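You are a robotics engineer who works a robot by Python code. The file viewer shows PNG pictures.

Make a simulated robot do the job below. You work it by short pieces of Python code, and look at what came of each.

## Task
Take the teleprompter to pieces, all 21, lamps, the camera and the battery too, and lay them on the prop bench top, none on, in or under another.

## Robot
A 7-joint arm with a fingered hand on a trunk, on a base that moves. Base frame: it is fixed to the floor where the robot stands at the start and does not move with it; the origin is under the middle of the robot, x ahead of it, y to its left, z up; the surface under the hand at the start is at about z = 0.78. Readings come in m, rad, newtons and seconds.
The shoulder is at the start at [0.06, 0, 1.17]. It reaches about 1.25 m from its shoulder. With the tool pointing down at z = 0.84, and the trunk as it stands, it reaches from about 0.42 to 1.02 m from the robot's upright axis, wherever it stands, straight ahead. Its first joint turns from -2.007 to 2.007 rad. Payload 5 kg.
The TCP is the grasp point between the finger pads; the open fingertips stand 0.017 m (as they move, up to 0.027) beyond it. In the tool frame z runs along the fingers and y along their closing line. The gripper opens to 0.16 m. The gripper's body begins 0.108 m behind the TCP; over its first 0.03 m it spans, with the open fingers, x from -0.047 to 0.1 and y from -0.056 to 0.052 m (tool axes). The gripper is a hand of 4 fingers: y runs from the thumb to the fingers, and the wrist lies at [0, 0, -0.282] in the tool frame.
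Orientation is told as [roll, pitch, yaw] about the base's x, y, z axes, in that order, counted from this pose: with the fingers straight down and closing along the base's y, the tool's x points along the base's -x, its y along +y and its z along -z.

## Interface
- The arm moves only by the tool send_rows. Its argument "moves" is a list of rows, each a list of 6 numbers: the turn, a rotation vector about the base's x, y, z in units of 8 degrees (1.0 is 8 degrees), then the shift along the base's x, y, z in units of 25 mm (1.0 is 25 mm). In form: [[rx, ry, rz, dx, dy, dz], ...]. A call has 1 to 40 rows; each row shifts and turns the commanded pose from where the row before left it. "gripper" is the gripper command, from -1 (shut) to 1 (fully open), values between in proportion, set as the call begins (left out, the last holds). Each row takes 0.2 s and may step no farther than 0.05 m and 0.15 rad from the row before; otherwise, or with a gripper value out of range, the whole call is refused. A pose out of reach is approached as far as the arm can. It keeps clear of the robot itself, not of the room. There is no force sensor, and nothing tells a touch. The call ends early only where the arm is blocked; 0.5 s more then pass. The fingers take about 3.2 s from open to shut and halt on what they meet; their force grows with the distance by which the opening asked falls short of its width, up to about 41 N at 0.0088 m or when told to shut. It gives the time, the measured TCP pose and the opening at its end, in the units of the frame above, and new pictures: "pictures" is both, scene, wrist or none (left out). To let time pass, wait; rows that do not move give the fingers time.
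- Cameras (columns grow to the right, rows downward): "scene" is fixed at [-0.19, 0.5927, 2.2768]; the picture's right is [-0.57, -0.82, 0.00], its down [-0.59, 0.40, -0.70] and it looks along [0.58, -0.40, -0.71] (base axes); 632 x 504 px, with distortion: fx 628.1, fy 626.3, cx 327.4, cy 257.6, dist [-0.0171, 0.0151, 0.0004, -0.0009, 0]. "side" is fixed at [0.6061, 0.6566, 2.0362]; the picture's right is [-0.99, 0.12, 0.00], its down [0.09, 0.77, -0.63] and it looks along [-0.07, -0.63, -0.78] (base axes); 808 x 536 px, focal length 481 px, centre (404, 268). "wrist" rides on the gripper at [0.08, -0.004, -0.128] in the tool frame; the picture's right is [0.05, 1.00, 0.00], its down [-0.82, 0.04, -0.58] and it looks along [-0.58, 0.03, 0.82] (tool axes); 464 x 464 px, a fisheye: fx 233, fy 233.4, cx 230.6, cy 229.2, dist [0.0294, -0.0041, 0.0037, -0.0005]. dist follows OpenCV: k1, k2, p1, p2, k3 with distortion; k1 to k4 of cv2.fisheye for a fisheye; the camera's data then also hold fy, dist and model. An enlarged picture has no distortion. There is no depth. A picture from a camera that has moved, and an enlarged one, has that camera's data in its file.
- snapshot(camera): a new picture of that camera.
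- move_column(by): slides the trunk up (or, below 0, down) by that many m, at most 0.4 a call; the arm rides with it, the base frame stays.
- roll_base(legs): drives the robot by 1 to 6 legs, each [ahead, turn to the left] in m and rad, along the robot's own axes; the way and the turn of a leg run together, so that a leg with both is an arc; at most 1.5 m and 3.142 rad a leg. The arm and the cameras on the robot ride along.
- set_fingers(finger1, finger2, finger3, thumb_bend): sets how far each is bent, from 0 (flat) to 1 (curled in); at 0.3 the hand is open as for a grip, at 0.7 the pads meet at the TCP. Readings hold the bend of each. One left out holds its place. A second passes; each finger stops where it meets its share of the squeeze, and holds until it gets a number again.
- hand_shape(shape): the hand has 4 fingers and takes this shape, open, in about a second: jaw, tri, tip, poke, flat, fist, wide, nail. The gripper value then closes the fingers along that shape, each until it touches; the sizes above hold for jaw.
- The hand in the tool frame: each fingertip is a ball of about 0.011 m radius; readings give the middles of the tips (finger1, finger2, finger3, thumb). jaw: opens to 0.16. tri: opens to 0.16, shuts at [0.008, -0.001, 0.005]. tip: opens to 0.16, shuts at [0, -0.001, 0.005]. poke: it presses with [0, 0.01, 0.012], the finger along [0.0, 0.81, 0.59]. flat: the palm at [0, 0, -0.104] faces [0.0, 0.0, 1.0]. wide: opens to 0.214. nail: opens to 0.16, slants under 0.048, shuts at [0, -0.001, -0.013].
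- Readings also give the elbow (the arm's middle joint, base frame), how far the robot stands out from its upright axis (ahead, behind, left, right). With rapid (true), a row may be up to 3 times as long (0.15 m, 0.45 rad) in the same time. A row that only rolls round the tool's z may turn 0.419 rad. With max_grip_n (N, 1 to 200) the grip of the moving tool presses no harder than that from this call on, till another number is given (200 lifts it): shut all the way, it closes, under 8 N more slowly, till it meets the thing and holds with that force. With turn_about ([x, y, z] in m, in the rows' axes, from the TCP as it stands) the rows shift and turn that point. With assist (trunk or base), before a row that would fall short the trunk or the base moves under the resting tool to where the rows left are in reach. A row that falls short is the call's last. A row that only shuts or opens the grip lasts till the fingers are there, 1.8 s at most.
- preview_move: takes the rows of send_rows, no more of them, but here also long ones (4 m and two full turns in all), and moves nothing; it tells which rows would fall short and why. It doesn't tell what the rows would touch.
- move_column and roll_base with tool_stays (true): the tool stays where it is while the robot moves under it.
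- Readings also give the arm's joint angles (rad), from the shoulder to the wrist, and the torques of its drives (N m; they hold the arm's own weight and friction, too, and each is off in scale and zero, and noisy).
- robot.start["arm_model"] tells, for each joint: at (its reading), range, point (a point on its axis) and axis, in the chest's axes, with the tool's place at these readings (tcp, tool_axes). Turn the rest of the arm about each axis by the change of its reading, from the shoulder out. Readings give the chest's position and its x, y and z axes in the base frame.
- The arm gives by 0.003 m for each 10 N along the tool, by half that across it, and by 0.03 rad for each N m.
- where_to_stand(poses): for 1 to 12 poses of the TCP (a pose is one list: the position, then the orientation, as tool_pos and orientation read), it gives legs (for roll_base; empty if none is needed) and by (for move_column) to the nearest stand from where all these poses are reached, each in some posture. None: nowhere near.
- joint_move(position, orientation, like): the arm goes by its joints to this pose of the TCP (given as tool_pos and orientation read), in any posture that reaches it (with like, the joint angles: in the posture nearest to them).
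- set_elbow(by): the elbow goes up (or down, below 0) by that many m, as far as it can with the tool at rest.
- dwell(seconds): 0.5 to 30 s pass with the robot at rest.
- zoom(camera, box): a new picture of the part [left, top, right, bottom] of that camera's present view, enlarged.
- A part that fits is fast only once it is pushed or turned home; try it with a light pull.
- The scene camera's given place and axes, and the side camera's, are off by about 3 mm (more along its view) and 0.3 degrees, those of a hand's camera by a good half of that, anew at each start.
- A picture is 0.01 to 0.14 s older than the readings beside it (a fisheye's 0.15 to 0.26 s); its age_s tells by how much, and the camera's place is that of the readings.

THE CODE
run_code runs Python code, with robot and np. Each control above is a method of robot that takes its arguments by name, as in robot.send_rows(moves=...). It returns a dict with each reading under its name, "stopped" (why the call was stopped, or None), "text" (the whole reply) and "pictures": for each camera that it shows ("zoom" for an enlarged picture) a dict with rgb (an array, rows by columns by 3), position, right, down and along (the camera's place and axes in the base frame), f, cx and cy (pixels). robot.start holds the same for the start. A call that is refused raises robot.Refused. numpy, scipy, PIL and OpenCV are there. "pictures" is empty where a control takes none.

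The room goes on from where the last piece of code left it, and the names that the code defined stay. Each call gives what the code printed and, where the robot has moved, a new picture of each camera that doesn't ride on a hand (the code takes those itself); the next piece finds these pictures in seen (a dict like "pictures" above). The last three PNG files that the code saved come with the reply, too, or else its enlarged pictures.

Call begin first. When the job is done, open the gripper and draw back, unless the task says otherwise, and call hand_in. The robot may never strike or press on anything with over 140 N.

Request:
begin()

```text
The code runs in /workdir/runs/start0.
clock: 0.0
tool_pos: [0.6337, 0.0729, 1.1656]
orientation: [-0.002, -0.001, 0.001]
gripper_width: 0.1599
shape: jaw
bend: [0.3, 0.3, 0.3, 0.3]
fingertips: [[0.0299, 0.0899, 0.0071], [-0.0002, 0.0899, 0.007], [-0.0302, 0.0903, 0.0067], [0.001, -0.0924, 0.0051]]
joint angles: [0.112, 0.248, 0.281, 1.866, -0.08, 1.038, -1.368]
joint torques: [0.96, -28.28, 0.98, -15.83, -0.02, -0.38, 0.03]
elbow: [0.2212, -0.0068, 1.6423]
trunk travel left (down, up): [-0.525, 0.465]
robot x, y, heading: [0.0011, -0.0017, 0.008]
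stands out: [0.692, 0.31, 0.35, 0.35]
chest position: [-0.0005, -0.0014, 1.1695]
chest axes: [[1.0, 0.0, -0.0001], [0.0, 1.0, -0.0001], [0.0001, 0.0001, 1.0]]
at 0 s; pictures: scene, side
```

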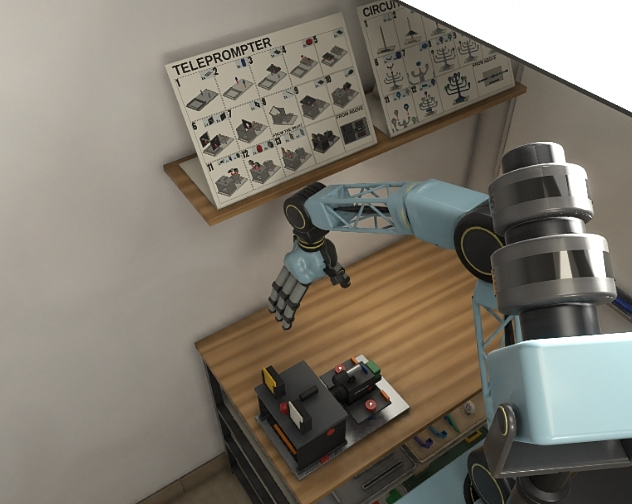

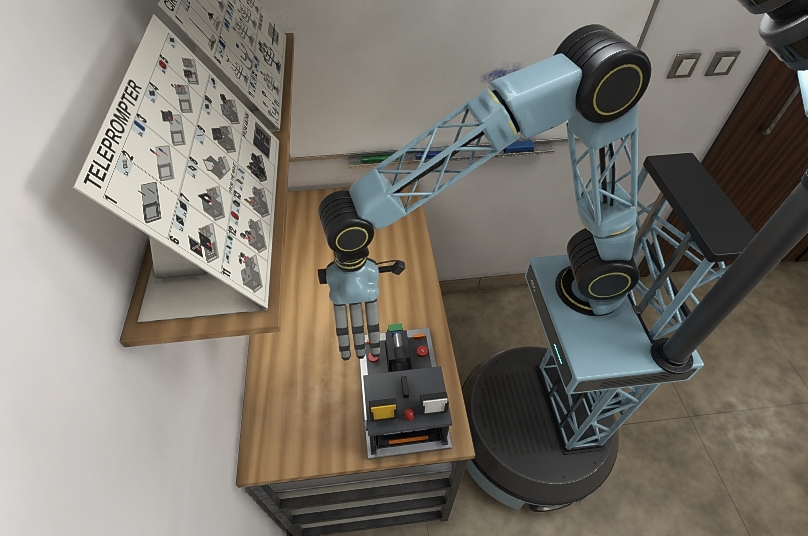

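```python
print(robot.start.keys())
print(robot.start['arm_model'])
from PIL import Image
def sv(p,name):
    Image.fromarray(np.asarray(p['rgb']).astype(np.uint8)).save(name)
r=robot.zoom(camera='scene',box=[160,10,390,215]); p=r['pictures']['zoom']; print(p['rgb'].shape, {k:v for k,v in p.items() if k!='rgb'}); sv(p,'a.png')
r=robot.zoom(camera='scene',box=[245,340,425,490]); sv(r['pictures']['zoom'],'b.png')
r=robot.zoom(camera='side',box=[330,310,490,470]); sv(r['pictures']['zoom'],'c.png')
```

```text
dict_keys(['stopped', 'text', 'clock', 'tool_pos', 'orientation', 'gripper_width', 'shape', 'bend', 'fingertips', 'joint angles', 'joint torques', 'elbow', 'trunk travel left (down, up)', 'robot x, y, heading', 'stands out', 'chest position', 'chest axes', 'pictures', 'arm_model'])
{'at': [0.11118, 0.24714, 0.2803, 1.86576, -0.08011, 1.03917, -1.36904], 'range': [[-1.95477, 1.95477], [-0.31416, 2.70526], [-2.56563, 2.56563], [0.03491, 2.56563], [-2.86234, 2.86234], [-2.00713, 2.00713], [-3.00197, 3.00197]], 'point': [[0.0599, -0.0001, -0.0999], [0.0599, -0.0001, 0.0001], [0.0963, -0.0042, 0.1453], [0.2226, -0.0063, 0.474], [0.3692, 0.0201, 0.4364], [0.6339, 0.0741, 0.2776], [0.634, 0.074, 0.2076]], 'axis': [[0.0001, 0.0001, -1.0], [0.111, 0.9938, 0.0001], [0.243, -0.0272, 0.9696], [-0.16, 0.9848, 0.0678], [0.8448, 0.1721, -0.5066], [-0.2003, 0.9797, -0.0012], [0.0006, -0.0011, -1.0]], 'slides': [False, False, False, False, False, False, False], 'tcp': [0.6341, 0.0738, -0.0041], 'tool_axes': [[-1.0, 0.0, -0.0006], [0.0, 1.0, -0.0011], [0.0006, -0.0011, -1.0]]}
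(504, 632, 3) {'position': array([-0.19  ,  0.5927,  2.2768]), 'right': array([-0.5654, -0.8248,  0.    ]), 'down': array([-0.5858,  0.4015, -0.704 ]), 'along': array([ 0.5807, -0.398 , -0.7102]), 'f': 1535.2, 'cx': 444.1, 'cy': 608.7, 'age_s': 0.124}
at 0 s; pictures: a.png, b.png, c.png
```

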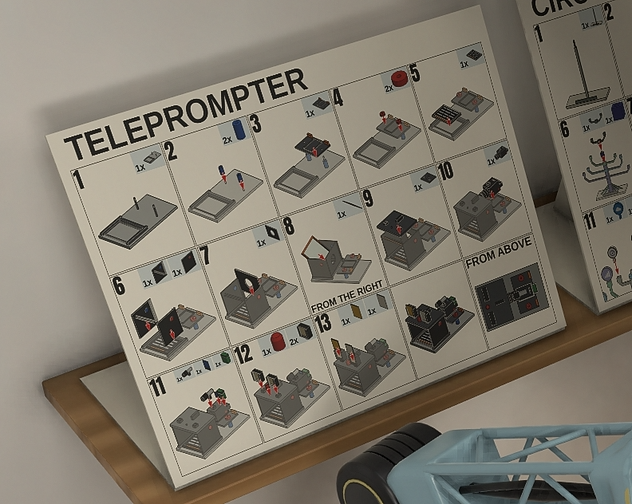

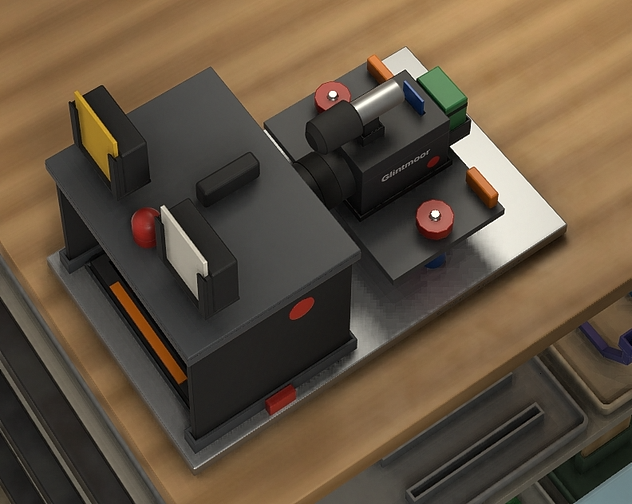

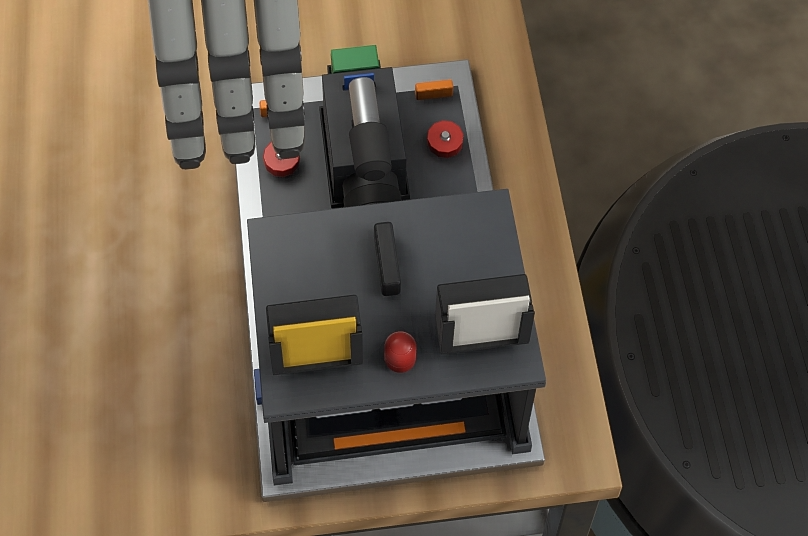

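```python
def zm(cam,box,name=None):
    r=robot.zoom(camera=cam,box=[int(b) for b in box]); p=r['pictures']['zoom']
    if name: sv(p,name)
    return p
zm('scene',[180,60,270,140],'a.png')
zm('scene',[255,35,355,115],'b.png')
zm('scene',[190,105,290,185],'c.png')
```

```text
at 0 s; pictures: a.png, b.png, c.png
```

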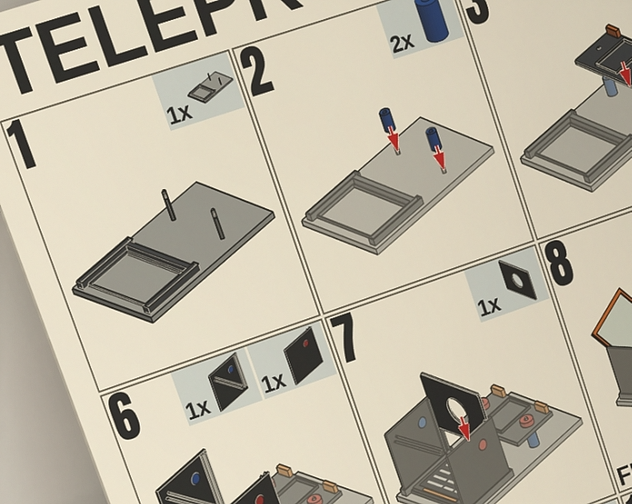

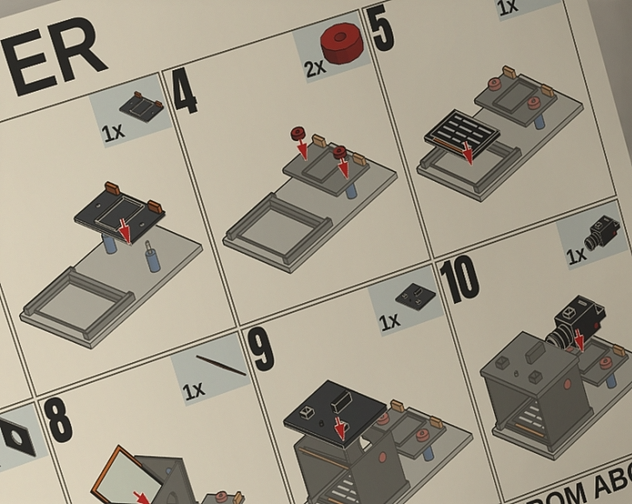

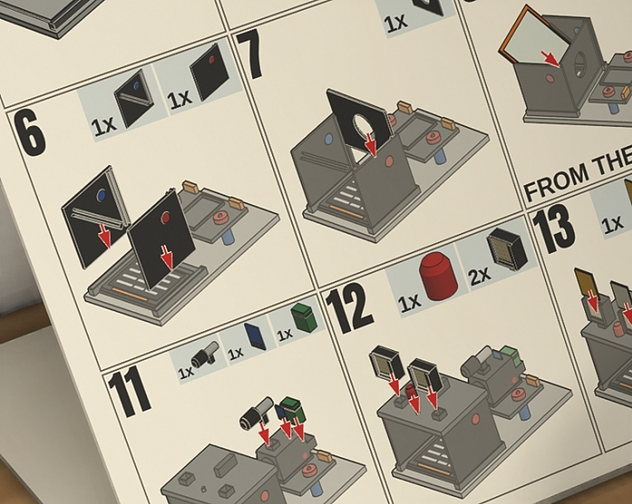

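```python
zm('scene',[265,70,370,150],'a.png')
zm('scene',[205,140,295,212],'b.png')
zm('scene',[280,105,380,185],'c.png')
```

```text
at 0 s; pictures: a.png, b.png, c.png
```

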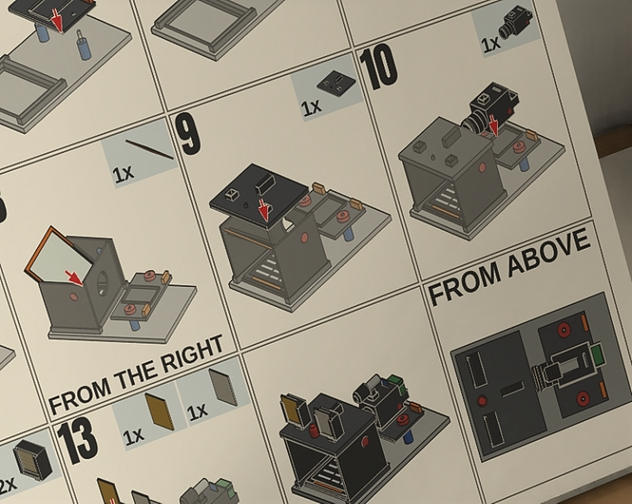

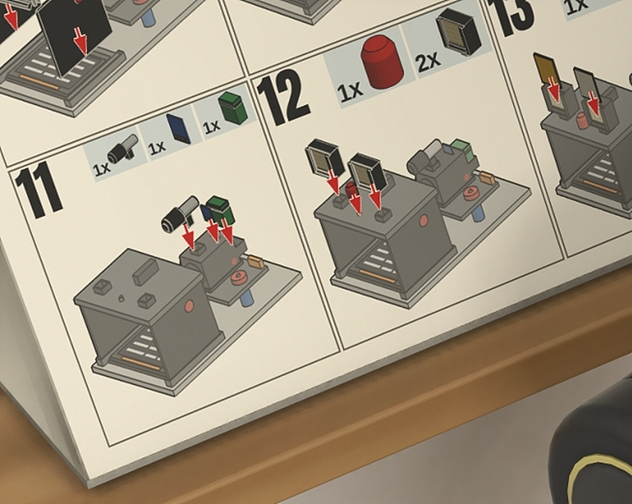

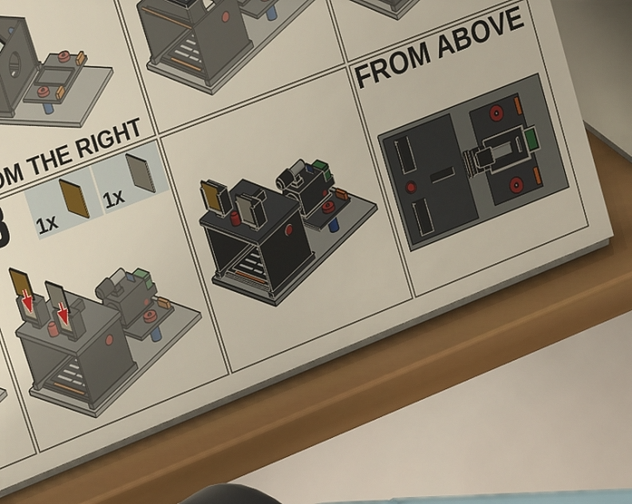

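```python
for k,p in robot.start['pictures'].items(): print(k,{a:b for a,b in p.items() if a!='rgb'})
zm('scene',[290,45,335,85],'a.png')
zm('scene',[198,120,243,160],'b.png')
zm('scene',[265,95,310,135],'c.png')
```

```text
scene {'position': array([-0.19  ,  0.5927,  2.2768]), 'right': array([-0.5654, -0.8248,  0.    ]), 'down': array([-0.5858,  0.4015, -0.704 ]), 'along': array([ 0.5807, -0.398 , -0.7102]), 'f': 628.1, 'cx': 327.4, 'cy': 257.6, 'fy': 626.3, 'dist': array([-0.0171,  0.0151,  0.0004, -0.0009,  0.    ]), 'model': 'radial', 'age_s': 0.124}
wrist {'position': array([0.5525, 0.071 , 1.2952]), 'right': array([-0.0507,  0.9987, -0.0023]), 'down': array([0.8146, 0.0427, 0.5784]), 'along': array([ 0.5777,  0.0275, -0.8158]), 'f': 233.0, 'cx': 230.6, 'cy': 229.2, 'fy': 233.4, 'dist': array([ 0.0294, -0.0041,  0.0037, -0.0005]), 'model': 'fisheye', 'age_s': 0.213}
side {'position': array([0.6061, 0.6566, 2.0362]), 'right': array([-0.9931,  0.1177,  0.    ]), 'down': array([ 0.0914,  0.7713, -0.6299]), 'along': array([-0.0741, -0.6255, -0.7767]), 'f': 481.1, 'cx': 404.0, 'cy': 268.0, 'age_s': 0.117}
at 0 s; pictures: a.png, b.png, c.png
```

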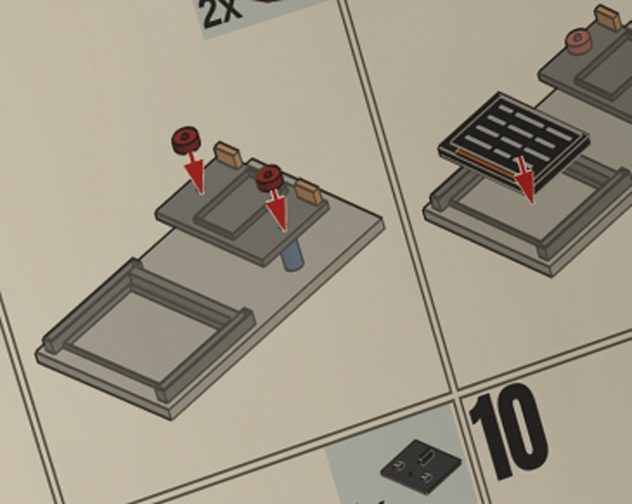

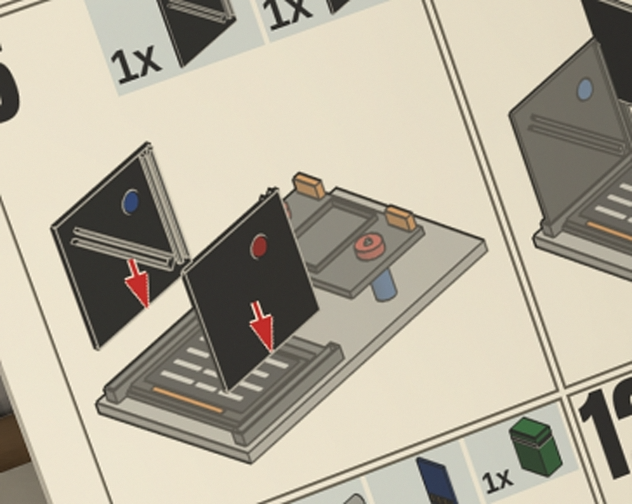

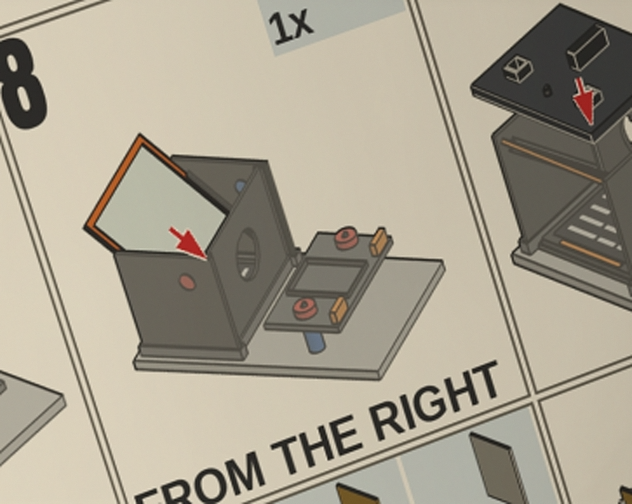

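```python
import cv2, pickle
from scipy.spatial.transform import Rotation as Rot
np.set_printoptions(precision=4,suppress=True,linewidth=160)
def Rc(p): 
    return np.stack([p['right'],p['down'],p['along']],1)
def Kof(p): return np.array([[p['f'],0,p['cx']],[0,p.get('fy',p['f']),p['cy']],[0,0,1.]])
def ray(p,uv):
    uv=np.array(uv,float).reshape(1,1,2); K=Kof(p)
    m=p.get('model')
    if m=='fisheye': n=cv2.fisheye.undistortPoints(uv,K,np.array(p['dist'],float))[0,0]
    elif m=='radial': n=cv2.undistortPoints(uv,K,np.array(p['dist'],float))[0,0]
    else: n=np.array([(uv[0,0,0]-p['cx'])/p['f'],(uv[0,0,1]-p['cy'])/p.get('fy',p['f'])])
    d=Rc(p)@np.array([n[0],n[1],1.]); return np.array(p['position'],float),d/np.linalg.norm(d)
def proj(p,P):
    P=np.array(P,float).reshape(-1,3); c=(P-p['position'])@Rc(p); K=Kof(p); m=p.get('model')
    if m=='fisheye':
        r=np.hypot(c[:,0],c[:,1]); th=np.arctan2(r,c[:,2]); k=p['dist']
        td=th*(1+k[0]*th**2+k[1]*th**4+k[2]*th**6+k[3]*th**8); s=td/np.maximum(r,1e-12)
        return np.stack([K[0,0]*c[:,0]*s+K[0,2],K[1,1]*c[:,1]*s+K[1,2]],1)
    if m=='radial': return cv2.projectPoints(c,np.zeros(3),np.zeros(3),K,np.array(p['dist'],float))[0][:,0]
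    return np.stack([K[0,0]*c[:,0]/c[:,2]+K[0,2],K[1,1]*c[:,1]/c[:,2]+K[1,2]],1)
def onz(p,uv,z):
    o,d=ray(p,uv); return o+d*(z-o[2])/d[2]
def tri(*obs):
    A=np.zeros((3,3));b=np.zeros(3);R=[]
    for p,uv in obs:
        o,d=ray(p,uv); M=np.eye(3)-np.outer(d,d); A+=M;b+=M@o;R.append((o,M))
    X=np.linalg.solve(A,b); return X,[round(float(np.linalg.norm(M@(X-o))),4) for o,M in R]
S0=robot.start['pictures']['scene']; D0=robot.start['pictures']['side']
ZB=zm('scene',[245,340,425,490]); ZC=zm('side',[330,310,490,470])
pts={'roof FL(near side cam, +x)':((45,160),(264,418)),'roof F -x':((190,355),(546,382)),'roof B -x':((360,249),(509,190)),'roof B +x':((212,68),(247,219)),
'nut -x':((435,214),(445,135)),'base B -x':((565,226),(468,61)),'base F -x':((196,466),(543,460)),'base F+x':((47,258),(263,497)),'nut +x':((332,95),(281,154))}
for k,(a,b) in pts.items(): print(k,*tri((ZB,a),(ZC,b)))
for k,(a,b) in {'bench +x+y':((195,343),(237,484)),'bench -x+y':((304,505),(474,456))}.items(): print(k,*tri((S0,a),(D0,b)))
for uv in [(237,484),(474,456),(420,200),(290,192)]: print(onz(D0,uv,0.78))
for uv in [(195,343),(412,236),(470,255)]: print(onz(S0,uv,0.78))
for uv in [(121,343),(278,329),(294,34)]: print([onz(D0,uv,z) for z in (1.2,1.3,1.4)])
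print(tri((S0,(164,164)),(D0,(121,343))),tri((S0,(213,220)),(D0,(278,329))))
sv(robot.start['pictures']['wrist'],'a.png')
```

```text
roof FL(near side cam, +x) [0.6412 0.2463 0.921 ] [0.0008, 0.0008]
roof F -x [0.4426 0.2442 0.9247] [0.0005, 0.0005]
roof B -x [0.4436 0.0961 0.9254] [0.001, 0.001]
roof B +x [0.643  0.0943 0.9183] [0.0022, 0.0022]
nut -x [ 0.4758 -0.0026  0.8401] [0.0019, 0.0019]
base B -x [ 0.4371 -0.1103  0.7761] [0.0027, 0.0027]
base F -x [0.4341 0.2499 0.7761] [0.0001, 0.0001]
base F+x [0.6509 0.2526 0.7729] [0.0012, 0.0012]
nut +x [ 0.6137 -0.0016  0.8384] [0.0023, 0.0023]
bench +x+y [0.9833 0.2706 0.7522] [0.0019, 0.0019]
bench -x+y [0.3778 0.273  0.759 ] [0.0003, 0.0003]
[0.9756 0.2771 0.78  ]
[0.3815 0.2796 0.78  ]
[ 0.3868 -0.678   0.78  ]
[ 0.8784 -0.7815  0.78  ]
[0.9611 0.2783 0.78  ]
[ 0.955  -0.5487  0.78  ]
[ 0.7721 -0.65    0.78  ]
[array([1.1072, 0.1075, 1.2   ]), array([1.0473, 0.1732, 1.3   ]), array([0.9874, 0.2388, 1.4   ])]
[array([0.799 , 0.1113, 1.2   ]), array([0.7759, 0.1766, 1.3   ]), array([0.7529, 0.2418, 1.4   ])]
[array([ 0.799 , -1.1703,  1.2   ]), array([ 0.7759, -0.9518,  1.3   ]), array([ 0.7529, -0.7334,  1.4   ])]
(array([0.9839, 0.2426, 1.406 ]), [0.0002, 0.0002]) (array([0.7543, 0.2373, 1.3975]), [0.0025, 0.0025])
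at 0 s; pictures: a.png
```

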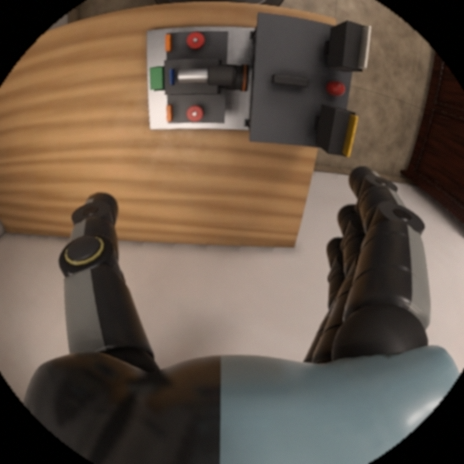

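```python
R0=np.diag([-1.,1,-1])
def RofO(o): return Rot.from_euler('xyz',o).as_matrix()@R0
def OofR(R): return Rot.from_matrix(R@R0).as_euler('xyz')
ST={'r':robot.start}
def upd(r):
    if 'tool_pos' in r: ST['r']=r
    return r
def pose(): r=ST['r']; return np.array(r['tool_pos'],float),RofO(r['orientation'])
def show(r=None):
    r=r or ST['r']; print('t',r['clock'],'pos',np.array(r['tool_pos']),'ori',np.degrees(r['orientation']).round(1),'w',r['gripper_width'],'stop',r['stopped'],'q',np.array(r['joint angles']).round(2))
W0=robot.start['pictures']['wrist']
ZW0=zm('wrist',[140,0,380,170],'a.png'); print(ZW0['rgb'].shape,{a:b for a,b in ZW0.items() if a!='rgb'})
ZW1=zm('wrist',[140,20,260,140],'b.png')
ZW2=zm('wrist',[240,10,380,160],'c.png')
```

```text
(464, 464, 3) {'position': array([0.5525, 0.071 , 1.2952]), 'right': array([-0.0507,  0.9987, -0.0023]), 'down': array([0.8146, 0.0427, 0.5784]), 'along': array([ 0.5777,  0.0275, -0.8158]), 'f': 168.6, 'cx': 102.1, 'cy': 361.4, 'age_s': 0.213}
at 0 s; pictures: a.png, b.png, c.png
```

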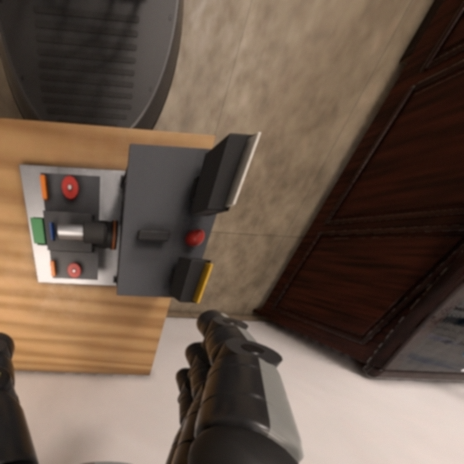

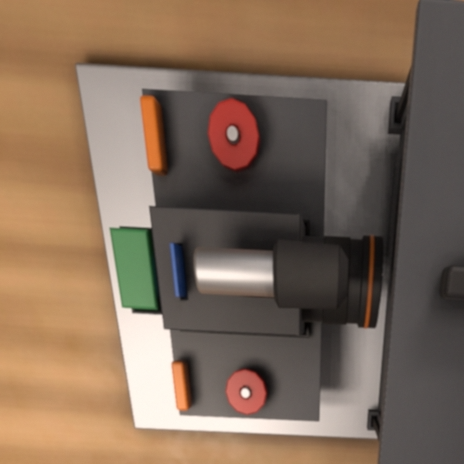

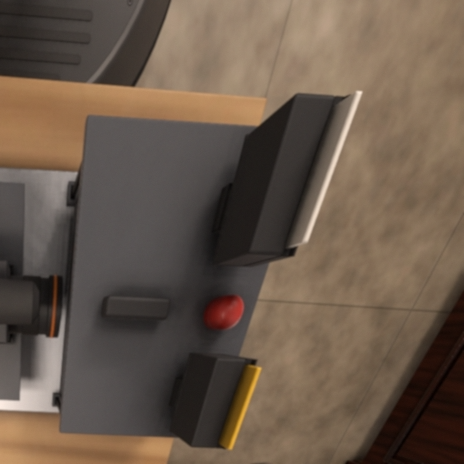

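```python
CMD={'p':pose()[0].copy(),'R':pose()[1].copy()}
def Rdeg(yaw=0,pitch=0,roll=0): return RofO(np.radians([roll,pitch,yaw]))
def mkrows(p0,Ra,p1,Rb,step=0.03,astep=0.12):
    dp=np.array(p1,float)-p0; rv=Rot.from_matrix(Rb@Ra.T).as_rotvec()
    n=max(1,int(np.ceil(max(np.linalg.norm(dp)/step,np.linalg.norm(rv)/astep)-1e-9)))
    return [list(np.r_[np.degrees(rv/n)/8,dp/n/0.025]) for _ in range(n)]
def send(rows,**kw):
    r=None
    for i in range(0,len(rows),40):
        r=upd(robot.send_rows(moves=[[float(x) for x in row] for row in rows[i:i+40]],**kw))
        if r['stopped']:
            print('STOPPED:',r['stopped']); CMD['p'],CMD['R']=pose(); return r
    return r
def go(p=None,R=None,step=0.03,astep=0.12,**kw):
    p=CMD['p'].copy() if p is None else np.array(p,float); R=CMD['R'] if R is None else R
    rows=mkrows(CMD['p'],CMD['R'],p,R,step,astep)
    CMD['p'],CMD['R']=p,R
    return send(rows,**kw)
def rel(d,**kw): return go(CMD['p']+np.array(d,float),**kw)
def err():
    p,R=pose(); return (p-CMD['p']).round(4),np.degrees(Rot.from_matrix(R@CMD['R'].T).as_rotvec()).round(2)
def snap(cam='wrist',name=None):
    r=robot.snapshot(camera=cam); p=r['pictures'][cam]
    if name: sv(p,name)
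    return p
r=go([0.56,0.15,1.13],Rdeg(-90)); show(); print(err()); print(r['text'])
W1=snap('wrist','a.png')
```

```text
t 3.3 pos [0.5594 0.153  1.1306] ori [  0.1  -0.2 -90. ] w 0.1599 stop None q [-0.17  0.17  0.14  2.04 -0.04  0.92  0.33]
(array([-0.0006,  0.003 ,  0.0006]), array([-0.17, -0.11, -0.01]))
clock: 3.3
tool_pos: [0.5594, 0.153, 1.1306]
orientation: [0.002, -0.003, -1.571]
gripper_width: 0.1599
shape: jaw
bend: [0.3, 0.3, 0.3, 0.3]
fingertips: [[0.0303, 0.0899, 0.0058], [0.0004, 0.0895, 0.0056], [-0.0293, 0.0897, 0.0057], [0.001, -0.0924, 0.0051]]
joint angles: [-0.169, 0.173, 0.14, 2.044, -0.035, 0.925, 0.328]
joint torques: [1.36, -25.37, 0.57, -14.9, -0.07, -0.33, -0.04]
elbow: [0.1862, 0.0267, 1.6541]
joints allow a turn about the tool's z of: [2.793, -3.491]
trunk travel left (down, up): [-0.525, 0.465]
robot x, y, heading: [0.0011, -0.0017, 0.008]
stands out: [0.662, 0.31, 0.35, 0.35]
chest position: [-0.0006, -0.0014, 1.1695]
chest axes: [[1.0, 0.0, 0.0], [0.0, 1.0, -0.0001], [0.0, 0.0001, 1.0]]
at 3 s; pictures: scene, side, a.png
```

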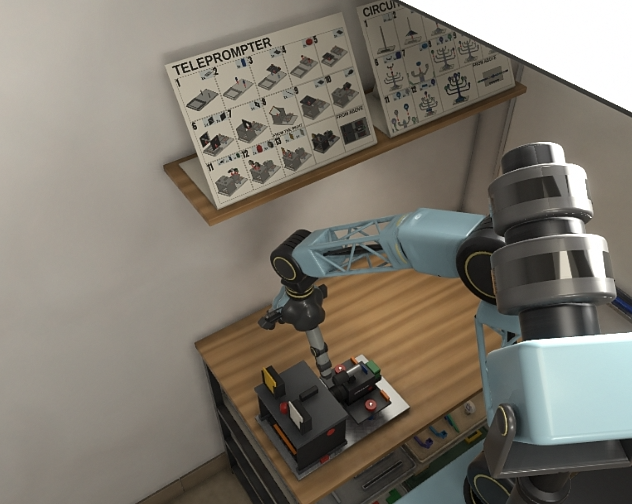

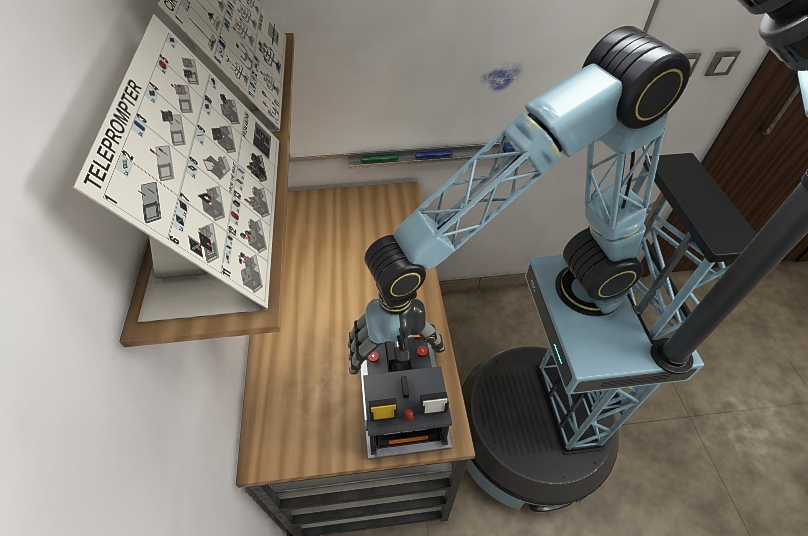

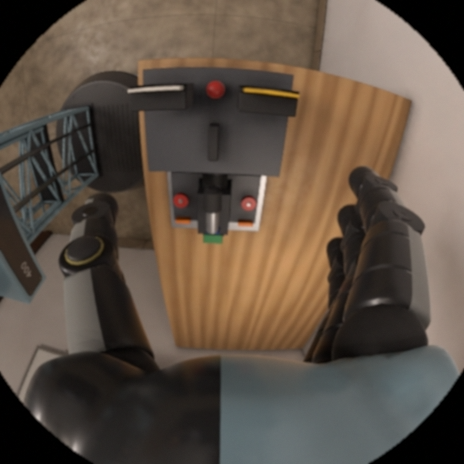

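```python
WC_P=np.array([0.08,-0.004,-0.128])
def camnow(cam):
    if cam=='scene': return S0
    if cam=='side': return D0
    p,R=pose(); q=dict(W0); p0=np.array(robot.start['tool_pos']); Ra=RofO(robot.start['orientation'])
    q['position']=p+R@Ra.T@(W0['position']-p0)
    for k in('right','down','along'): q[k]=R@Ra.T@W0[k]
    return q
def remap(p,P,shape):
    uv=proj(p,P.reshape(-1,3)).reshape(shape+(2,)).astype(np.float32)
    return cv2.remap(np.asarray(p['rgb']).astype(np.uint8),uv[...,0],uv[...,1],cv2.INTER_CUBIC)
def look(cam,P,h,name=None,N=720,gam=0.8,up=None):
    c=camnow(cam); P=np.array(P,float); a=P-c['position']; dist=np.linalg.norm(a); a/=dist
    rt=np.array(c['right']) if up is None else np.cross(a,up)
    rt=rt-a*(rt@a); rt/=np.linalg.norm(rt); dn=np.cross(a,rt)
    cs=np.array([P+h*(i*rt+j*dn) for i in(-1,0,1) for j in(-1,0,1)]); uv=proj(c,cs)
    H,Wd=c['rgb'].shape[:2]; lo=np.clip(uv.min(0),0,[Wd-8,H-8]); hi=np.clip(uv.max(0)+1,lo+8,[Wd,H])
    z=zm(cam,[*lo,*hi])
    f=N/2*dist/h; v={'position':np.array(z['position']),'right':rt,'down':dn,'along':a,'f':f,'cx':N/2,'cy':N/2}
    g=np.mgrid[0:N,0:N]; D=a+((g[1]-N/2)/f)[...,None]*rt+((g[0]-N/2)/f)[...,None]*dn
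    im=remap(z,v['position']+D,(N,N)); v['rgb']=(255*(im/255.)**gam).astype(np.uint8); v['src']=z
    if name: sv(v,name)
    return v
def top(p,z,xr,yr,name=None,s=None,grid=0.02,gam=0.8):
    # picture: up=+x, left=+y
    s=s or 800/max(xr[1]-xr[0],yr[1]-yr[0]); H=int((xr[1]-xr[0])*s); Wd=int((yr[1]-yr[0])*s)
    g=np.mgrid[0:H,0:Wd]; P=np.stack([xr[1]-g[0]/s,yr[1]-g[1]/s,np.full((H,Wd),z)],-1)
    im=remap(p.get('src',p),P,(H,Wd)); im=np.ascontiguousarray((255*(im/255.)**gam).astype(np.uint8)); ov=im.copy()
    if grid:
        for x in np.arange(np.ceil(xr[0]/grid)*grid,xr[1],grid):
            v=int(round((xr[1]-x)*s)); cv2.line(ov,(0,v),(Wd,v),(0,255,255),1); cv2.putText(im,'%.2f'%x,(2,v-2),0,0.4,(255,255,0),1); cv2.putText(ov,'%.2f'%x,(2,v-2),0,0.4,(255,255,0),1)
        for y in np.arange(np.ceil(yr[0]/grid)*grid,yr[1],grid):
            u=int(round((yr[1]-y)*s)); cv2.line(ov,(u,0),(u,H),(0,255,255),1); cv2.putText(im,'%.2f'%y,(u+2,12),0,0.4,(255,255,0),1); cv2.putText(ov,'%.2f'%y,(u+2,12),0,0.4,(255,255,0),1)
    im=cv2.addWeighted(im,0.7,ov,0.3,0)
    if name: Image.fromarray(im).save(name)
    return im
V1=look('wrist',[0.543,0.19,0.95],0.12,'a.png')
r=go([0.56,0.30,1.08]); show(); print(err())
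V2=look('wrist',[0.543,0.21,0.93],0.13,'b.png')
r=go([0.60,0.36,1.00],Rdeg(-90)); show(); print(err())
V3=look('wrist',[0.543,0.21,0.90],0.14,'c.png')
```

```text
t 5.0 pos [0.5608 0.3013 1.0775] ori [  0.1  -0.2 -89.8] w 0.1599 stop None q [-0.38  0.35  0.2   1.94 -0.1   0.87  0.63]
(array([ 0.0008,  0.0013, -0.0025]), array([-0.23, -0.11,  0.16]))
t 6.2 pos [0.601  0.3633 0.9994] ori [  0.   -0.2 -89.8] w 0.1599 stop None q [-0.45  0.55  0.18  1.81 -0.14  0.8   0.7 ]
(array([ 0.001 ,  0.0033, -0.0006]), array([-0.23, -0.  ,  0.16]))
at 6 s; pictures: scene, side, a.png, b.png, c.png
```

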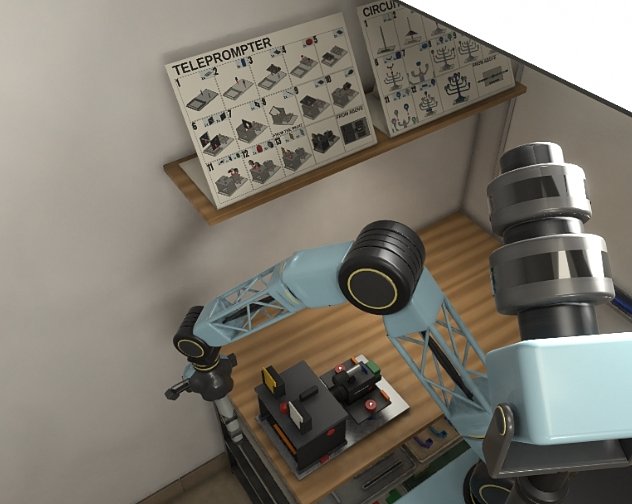

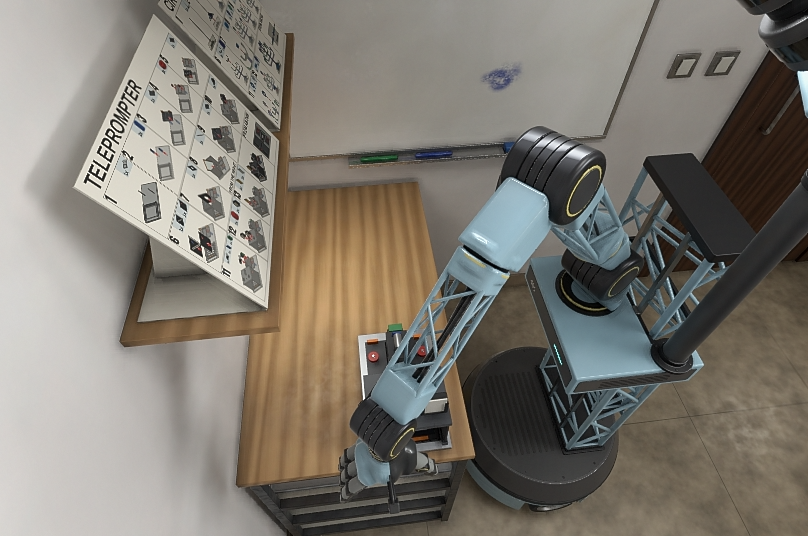

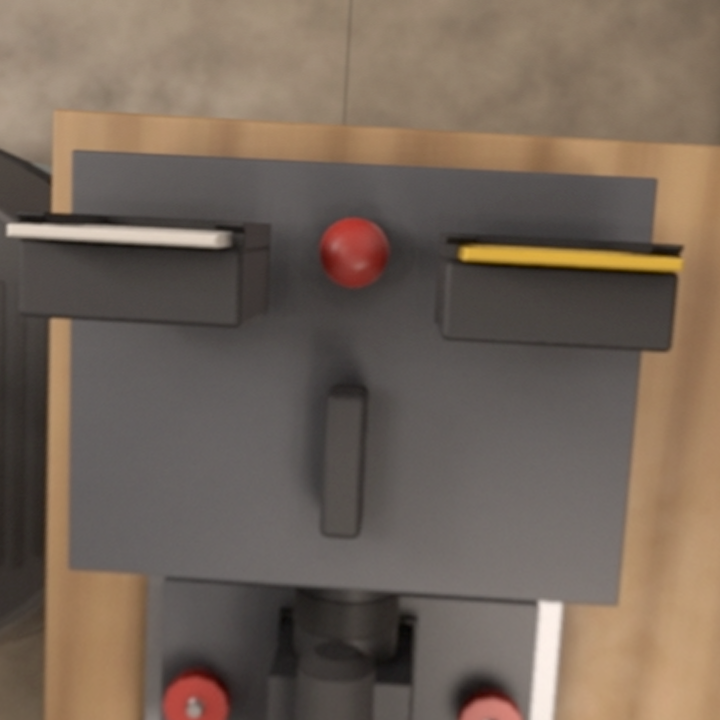

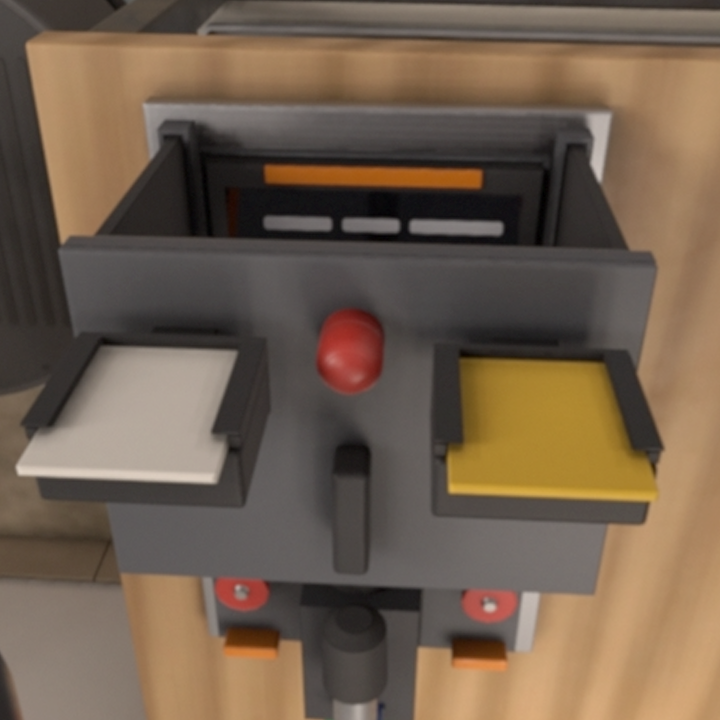

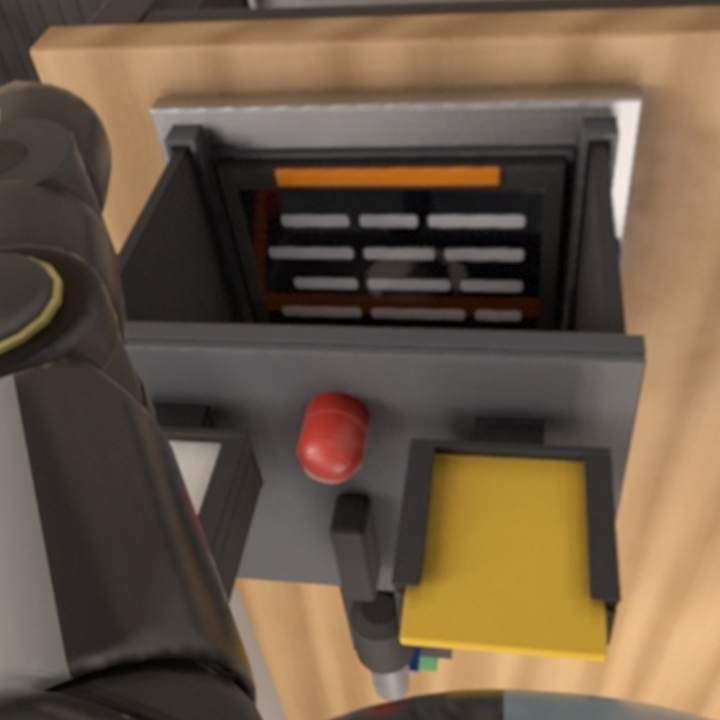

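```python
def T(name,*obs): 
    X,e=tri(*obs); print(name,X,e); return X
T('Y top back -x',(V1,(458,262)),(V2,(449,493)),(V3,(401,643)))
T('Y top back +x',(V1,(682,272)),(V2,(656,500)),(V3,(606,660)))
T('Y top front -x',(V1,(459,246)),(V2,(448,487)),(V3,(400,637)))
T('W top back -x',(V1,(6,237)),(V2,(18,474)))
T('W top back +x',(V1,(230,247)),(V2,(216,483)))
T('roof F-x',(V1,(73,151)),(V2,(60,251)))
T('roof F+x',(V1,(657,179)),(V2,(655,266)),(V3,(645,358)))
T('roof B+x',(V1,(619,604)),(V2,(598,593)))
T('roof B-x',(V1,(69,569)),(V2,(120,571)))
T('lampY top back -x',(V1,(444,341)),(V2,(434,515)))
T('lampY top back +x',(V1,(671,351)),(V2,(646,523)))
T('lampW top back -x',(V1,(21,316)),(V2,(42,499)))
T('lampW top back +x',(V1,(240,325)),(V2,(243,505)))
T('lampY lip top +x',(V1,(684,246)),(V2,(662,448)),(V3,(619,600)))
T('lampY lip top -x',(V1,(446,238)),(V2,(433,443)),(V3,(393,582)))
T('lampY bottom front -x',(V2,(435,344)),(V3,(411,440)))
T('lampY bottom front +x',(V2,(627,351)),(V3,(610,449)))
T('gelY bottom',(V2,(461,358)),(V3,(436,455)))
T('bench corner',(V1,(55,111)),(V2,(27,43)),(V3,(31,52)))
T('base F-x',(V2,(145,104)),(V3,(151,110)))
T('base F+x',(V2,(612,111)),(V3,(642,99)))
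T('handle front top',(V1,(347,388)),(V2,(352,474)),(V3,(352,527)))
T('handle back top',(V1,(341,537)),(V2,(351,573)))
T('tally ctr',(V1,(355,252)),(V2,(351,361)),(V3,(332,448)))
T('nut -x',(V1,(194,708)),(V2,(241,592)))
T('nut +x',(ZW1,(246,393)),(V2,(489,605)))
T('nut -x',(ZW1,(233,133)),(V2,(241,592)))
for uv in [(237,484),(474,456),(417,181),(290,191)]: print(onz(D0,uv,0.76))
print(onz(S0,(461,212),0.76))
```

```text
Y top back -x [0.5696 0.2251 1.0191] [0.0025, 0.002, 0.003]
Y top back +x [0.6247 0.2254 1.0183] [0.0016, 0.0022, 0.0026]
Y top front -x [0.5695 0.2287 1.0198] [0.0023, 0.0012, 0.0028]
W top back -x [0.4513 0.2257 1.0181] [0.0009, 0.0009]
W top back +x [0.5078 0.2258 1.0176] [0.001, 0.001]
roof F-x [0.4391 0.2536 0.9357] [0.0006, 0.0006]
roof F+x [0.6377 0.253  0.9331] [0.0012, 0.0023, 0.0026]
roof B+x [0.64   0.0999 0.9269] [0.0023, 0.0023]
roof B-x [0.438  0.1033 0.9335] [0.0019, 0.0019]
lampY top back -x [0.5664 0.2019 0.9989] [0.0007, 0.0007]
lampY top back +x [0.6291 0.202  0.9976] [0.0008, 0.0008]
lampW top back -x [0.4486 0.2036 1.003 ] [0.0008, 0.0008]
lampW top back +x [0.5095 0.2039 1.0011] [0.0005, 0.0005]
lampY lip top +x [0.6283 0.2318 1.0041] [0.0014, 0.0024, 0.0025]
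lampY lip top -x [0.566  0.2306 1.0042] [0.0016, 0.0019, 0.0028]
lampY bottom front -x [0.5674 0.2362 0.958 ] [0.0018, 0.0018]
lampY bottom front +x [0.6279 0.2366 0.9576] [0.0019, 0.0019]
gelY bottom [0.5756 0.2336 0.9614] [0.0016, 0.0016]
bench corner [0.375  0.2829 0.7793] [0.0018, 0.0015, 0.0029]
base F-x [0.4333 0.2609 0.7945] [0.0019, 0.0019]
base F+x [0.6454 0.2666 0.8013] [0.0022, 0.0022]
handle front top [0.54   0.1791 0.9544] [0.0033, 0.0007, 0.0038]
handle back top [0.5379 0.1273 0.9507] [0.0014, 0.0014]
tally ctr [0.5391 0.2242 0.9528] [0.0017, 0.0016, 0.0025]
nut -x [0.4682 0.006  0.85  ] [0.0032, 0.0032]
nut +x [0.6101 0.0067 0.8496] [0.001, 0.001]
nut -x [0.4715 0.0052 0.8487] [0.0003, 0.0003]
[0.9815 0.2711 0.76  ]
[0.3779 0.2736 0.76  ]
[ 0.3799 -0.8102  0.76  ]
[ 0.8829 -0.8102  0.76  ]
[ 0.9679 -0.7954  0.76  ]
at 6 s; pictures: none, as the robot has not moved
```

```python
def rest(t=0.6): return upd(robot.dwell(seconds=t))
VIEWS={}
def view(key,P,h,name=None,cam='wrist',**kw):
    v=look(cam,P,h,name,**kw); v['tool']=pose(); v['cam']=cam; VIEWS[key]=v; return v
rest(); show()
view('F3',[0.543,0.21,0.90],0.14)
go([0.56,0.33,1.10]); go([0.56,0.30,1.10]); rest(); show()
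view('F2',[0.543,0.21,0.93],0.13)
go([0.55,0.12,1.10]); rest(); show()
view('F1',[0.543,0.19,0.95],0.13)
go([0.54,-0.04,1.10]);go([0.54,-0.06,1.01]); rest(); show()
view('A',[0.54,0.0,0.86],0.12,'a.png')
go([0.52,-0.04,1.08]);go([0.49,-0.04,1.06],Rdeg(0)); go([0.47,-0.04,1.0]); rest(); show()
view('B',[0.54,0.0,0.86],0.12,'b.png')
go([0.54,-0.20,1.0],Rdeg(50)); go([0.54,-0.20,0.92]);rest(); show()
view('D',[0.54,0.0,0.86],0.12,'c.png')
```

```text
t 6.8 pos [0.6009 0.3634 0.9995] ori [  0.1   0.  -89.8] w 0.1599 stop None q [-0.45  0.55  0.18  1.81 -0.14  0.79  0.7 ]
t 9.3 pos [0.5604 0.3025 1.1016] ori [  0.1   0.  -89.8] w 0.1599 stop None q [-0.38  0.31  0.2   1.92 -0.08  0.91  0.61]
t 11.7 pos [0.5502 0.1222 1.1003] ori [  0.1   0.  -89.8] w 0.1599 stop None q [-0.14  0.18  0.11  2.12 -0.03  0.85  0.27]
t 15.1 pos [ 0.5398 -0.0566  1.0105] ori [  0.1  -0.1 -89.8] w 0.1599 stop None q [ 0.1   0.27 -0.02  2.24  0.01  0.63 -0.13]
t 21.2 pos [ 0.4703 -0.0383  1.0018] ori [ 0.1  0.  -0.2] w 0.1599 stop None q [ 0.2   0.18  0.12  2.41 -0.04  0.55 -1.63]
t 24.9 pos [ 0.5411 -0.1975  0.9222] ori [-0.1 -0.1 50.1] w 0.1599 stop None q [ 0.55  0.49  0.19  2.18 -0.19  0.48 -2.66]
at 25 s; pictures: scene, side, a.png, b.png, c.png
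```

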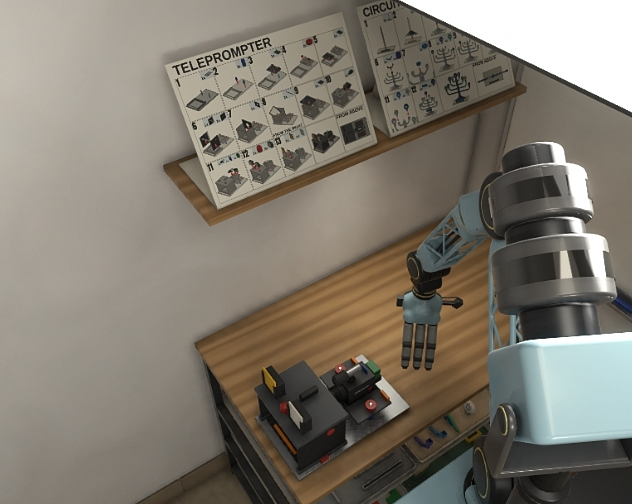

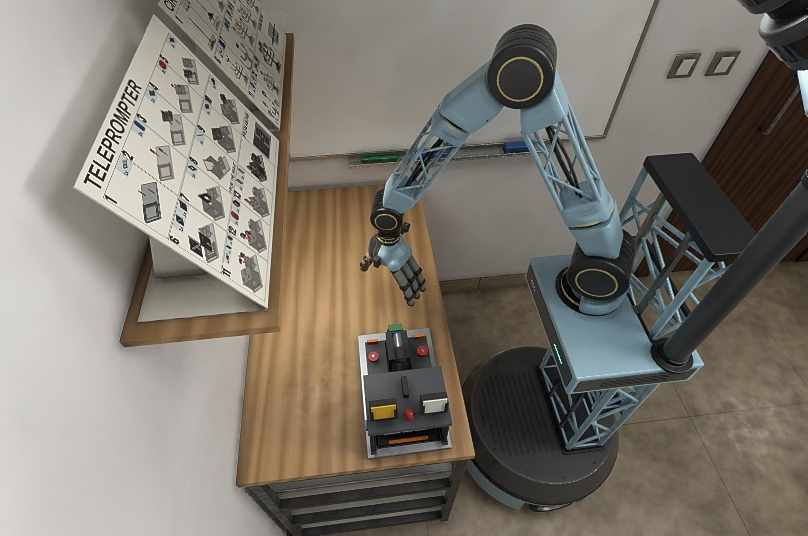

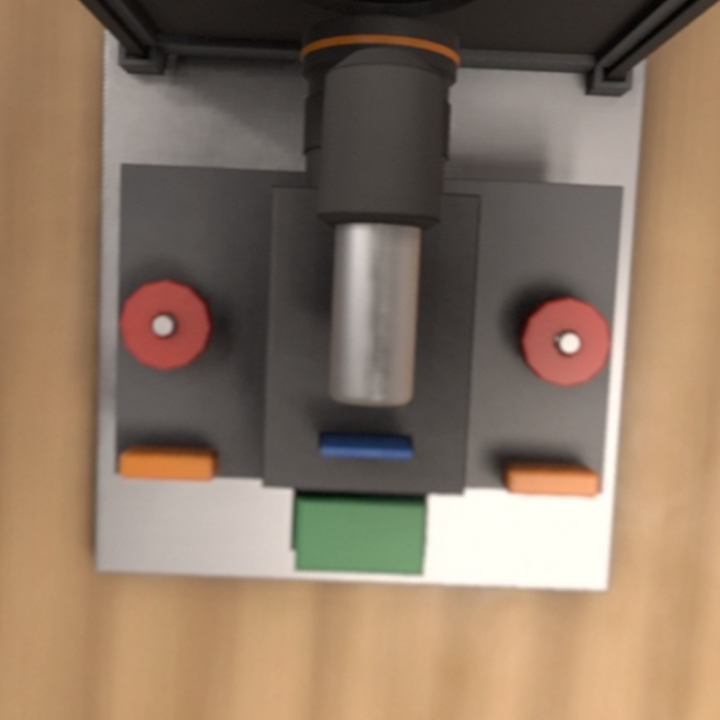

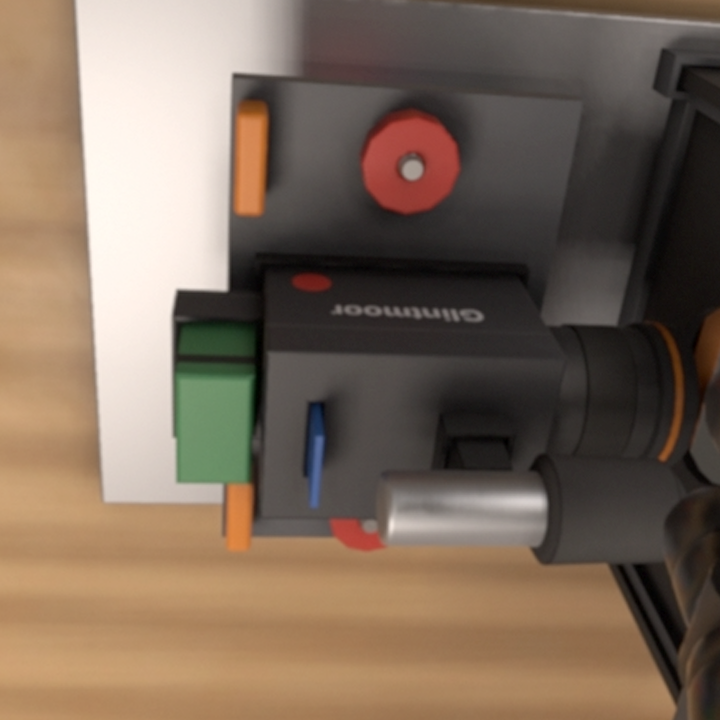

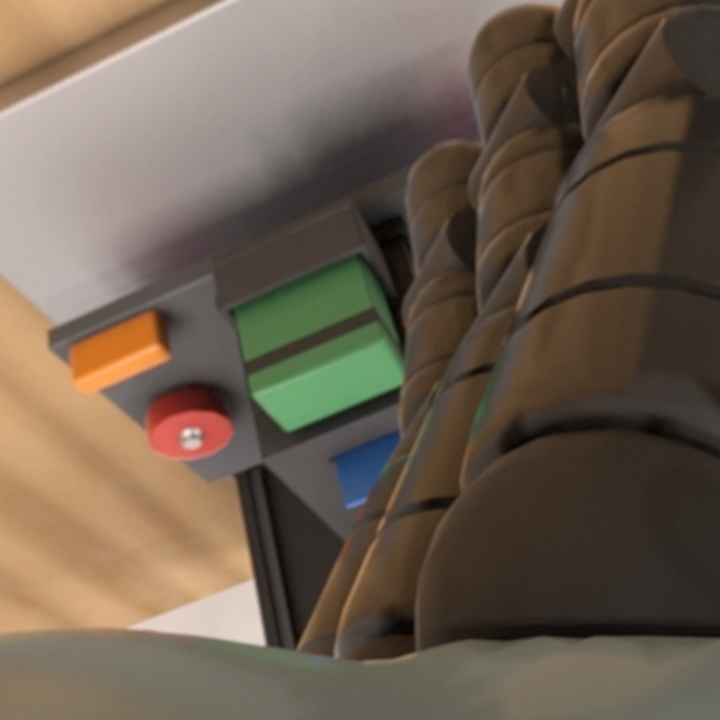

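```python
go([0.64,-0.2,0.98],Rdeg(-60)); go([0.66,-0.15,0.98],Rdeg(-180)); go([0.70,-0.02,0.92]); rest(); show()
view('C',[0.54,0.0,0.87],0.12,'a.png')
go([0.73,0.05,0.92]);go([0.73,0.19,0.92]); rest(); show()
view('E',[0.56,0.19,0.92],0.14,'b.png')
go([0.73,-0.05,0.92]);go([0.64,-0.18,0.93],Rdeg(-235)); rest(); show()
view('G',[0.54,0.0,0.87],0.12,'c.png')
```

```text
t 34.5 pos [ 0.6965 -0.0179  0.9204] ori [  -0.3    0.1 -180. ] w 0.1599 stop None q [-0.51  0.77 -0.73  1.88  0.72  0.78  0.96]
t 37.8 pos [0.7298 0.1883 0.9193] ori [  -0.1    0.1 -180.2] w 0.1599 stop None q [-0.77  0.85 -0.72  1.71  0.71  0.86  1.31]
t 42.6 pos [ 0.639  -0.1786  0.9292] ori [  0.2   0.4 125.1] w 0.1599 stop None q [-0.41  0.81 -0.94  1.96  0.89  0.85  1.5 ]
at 43 s; pictures: scene, side, a.png, b.png, c.png
```

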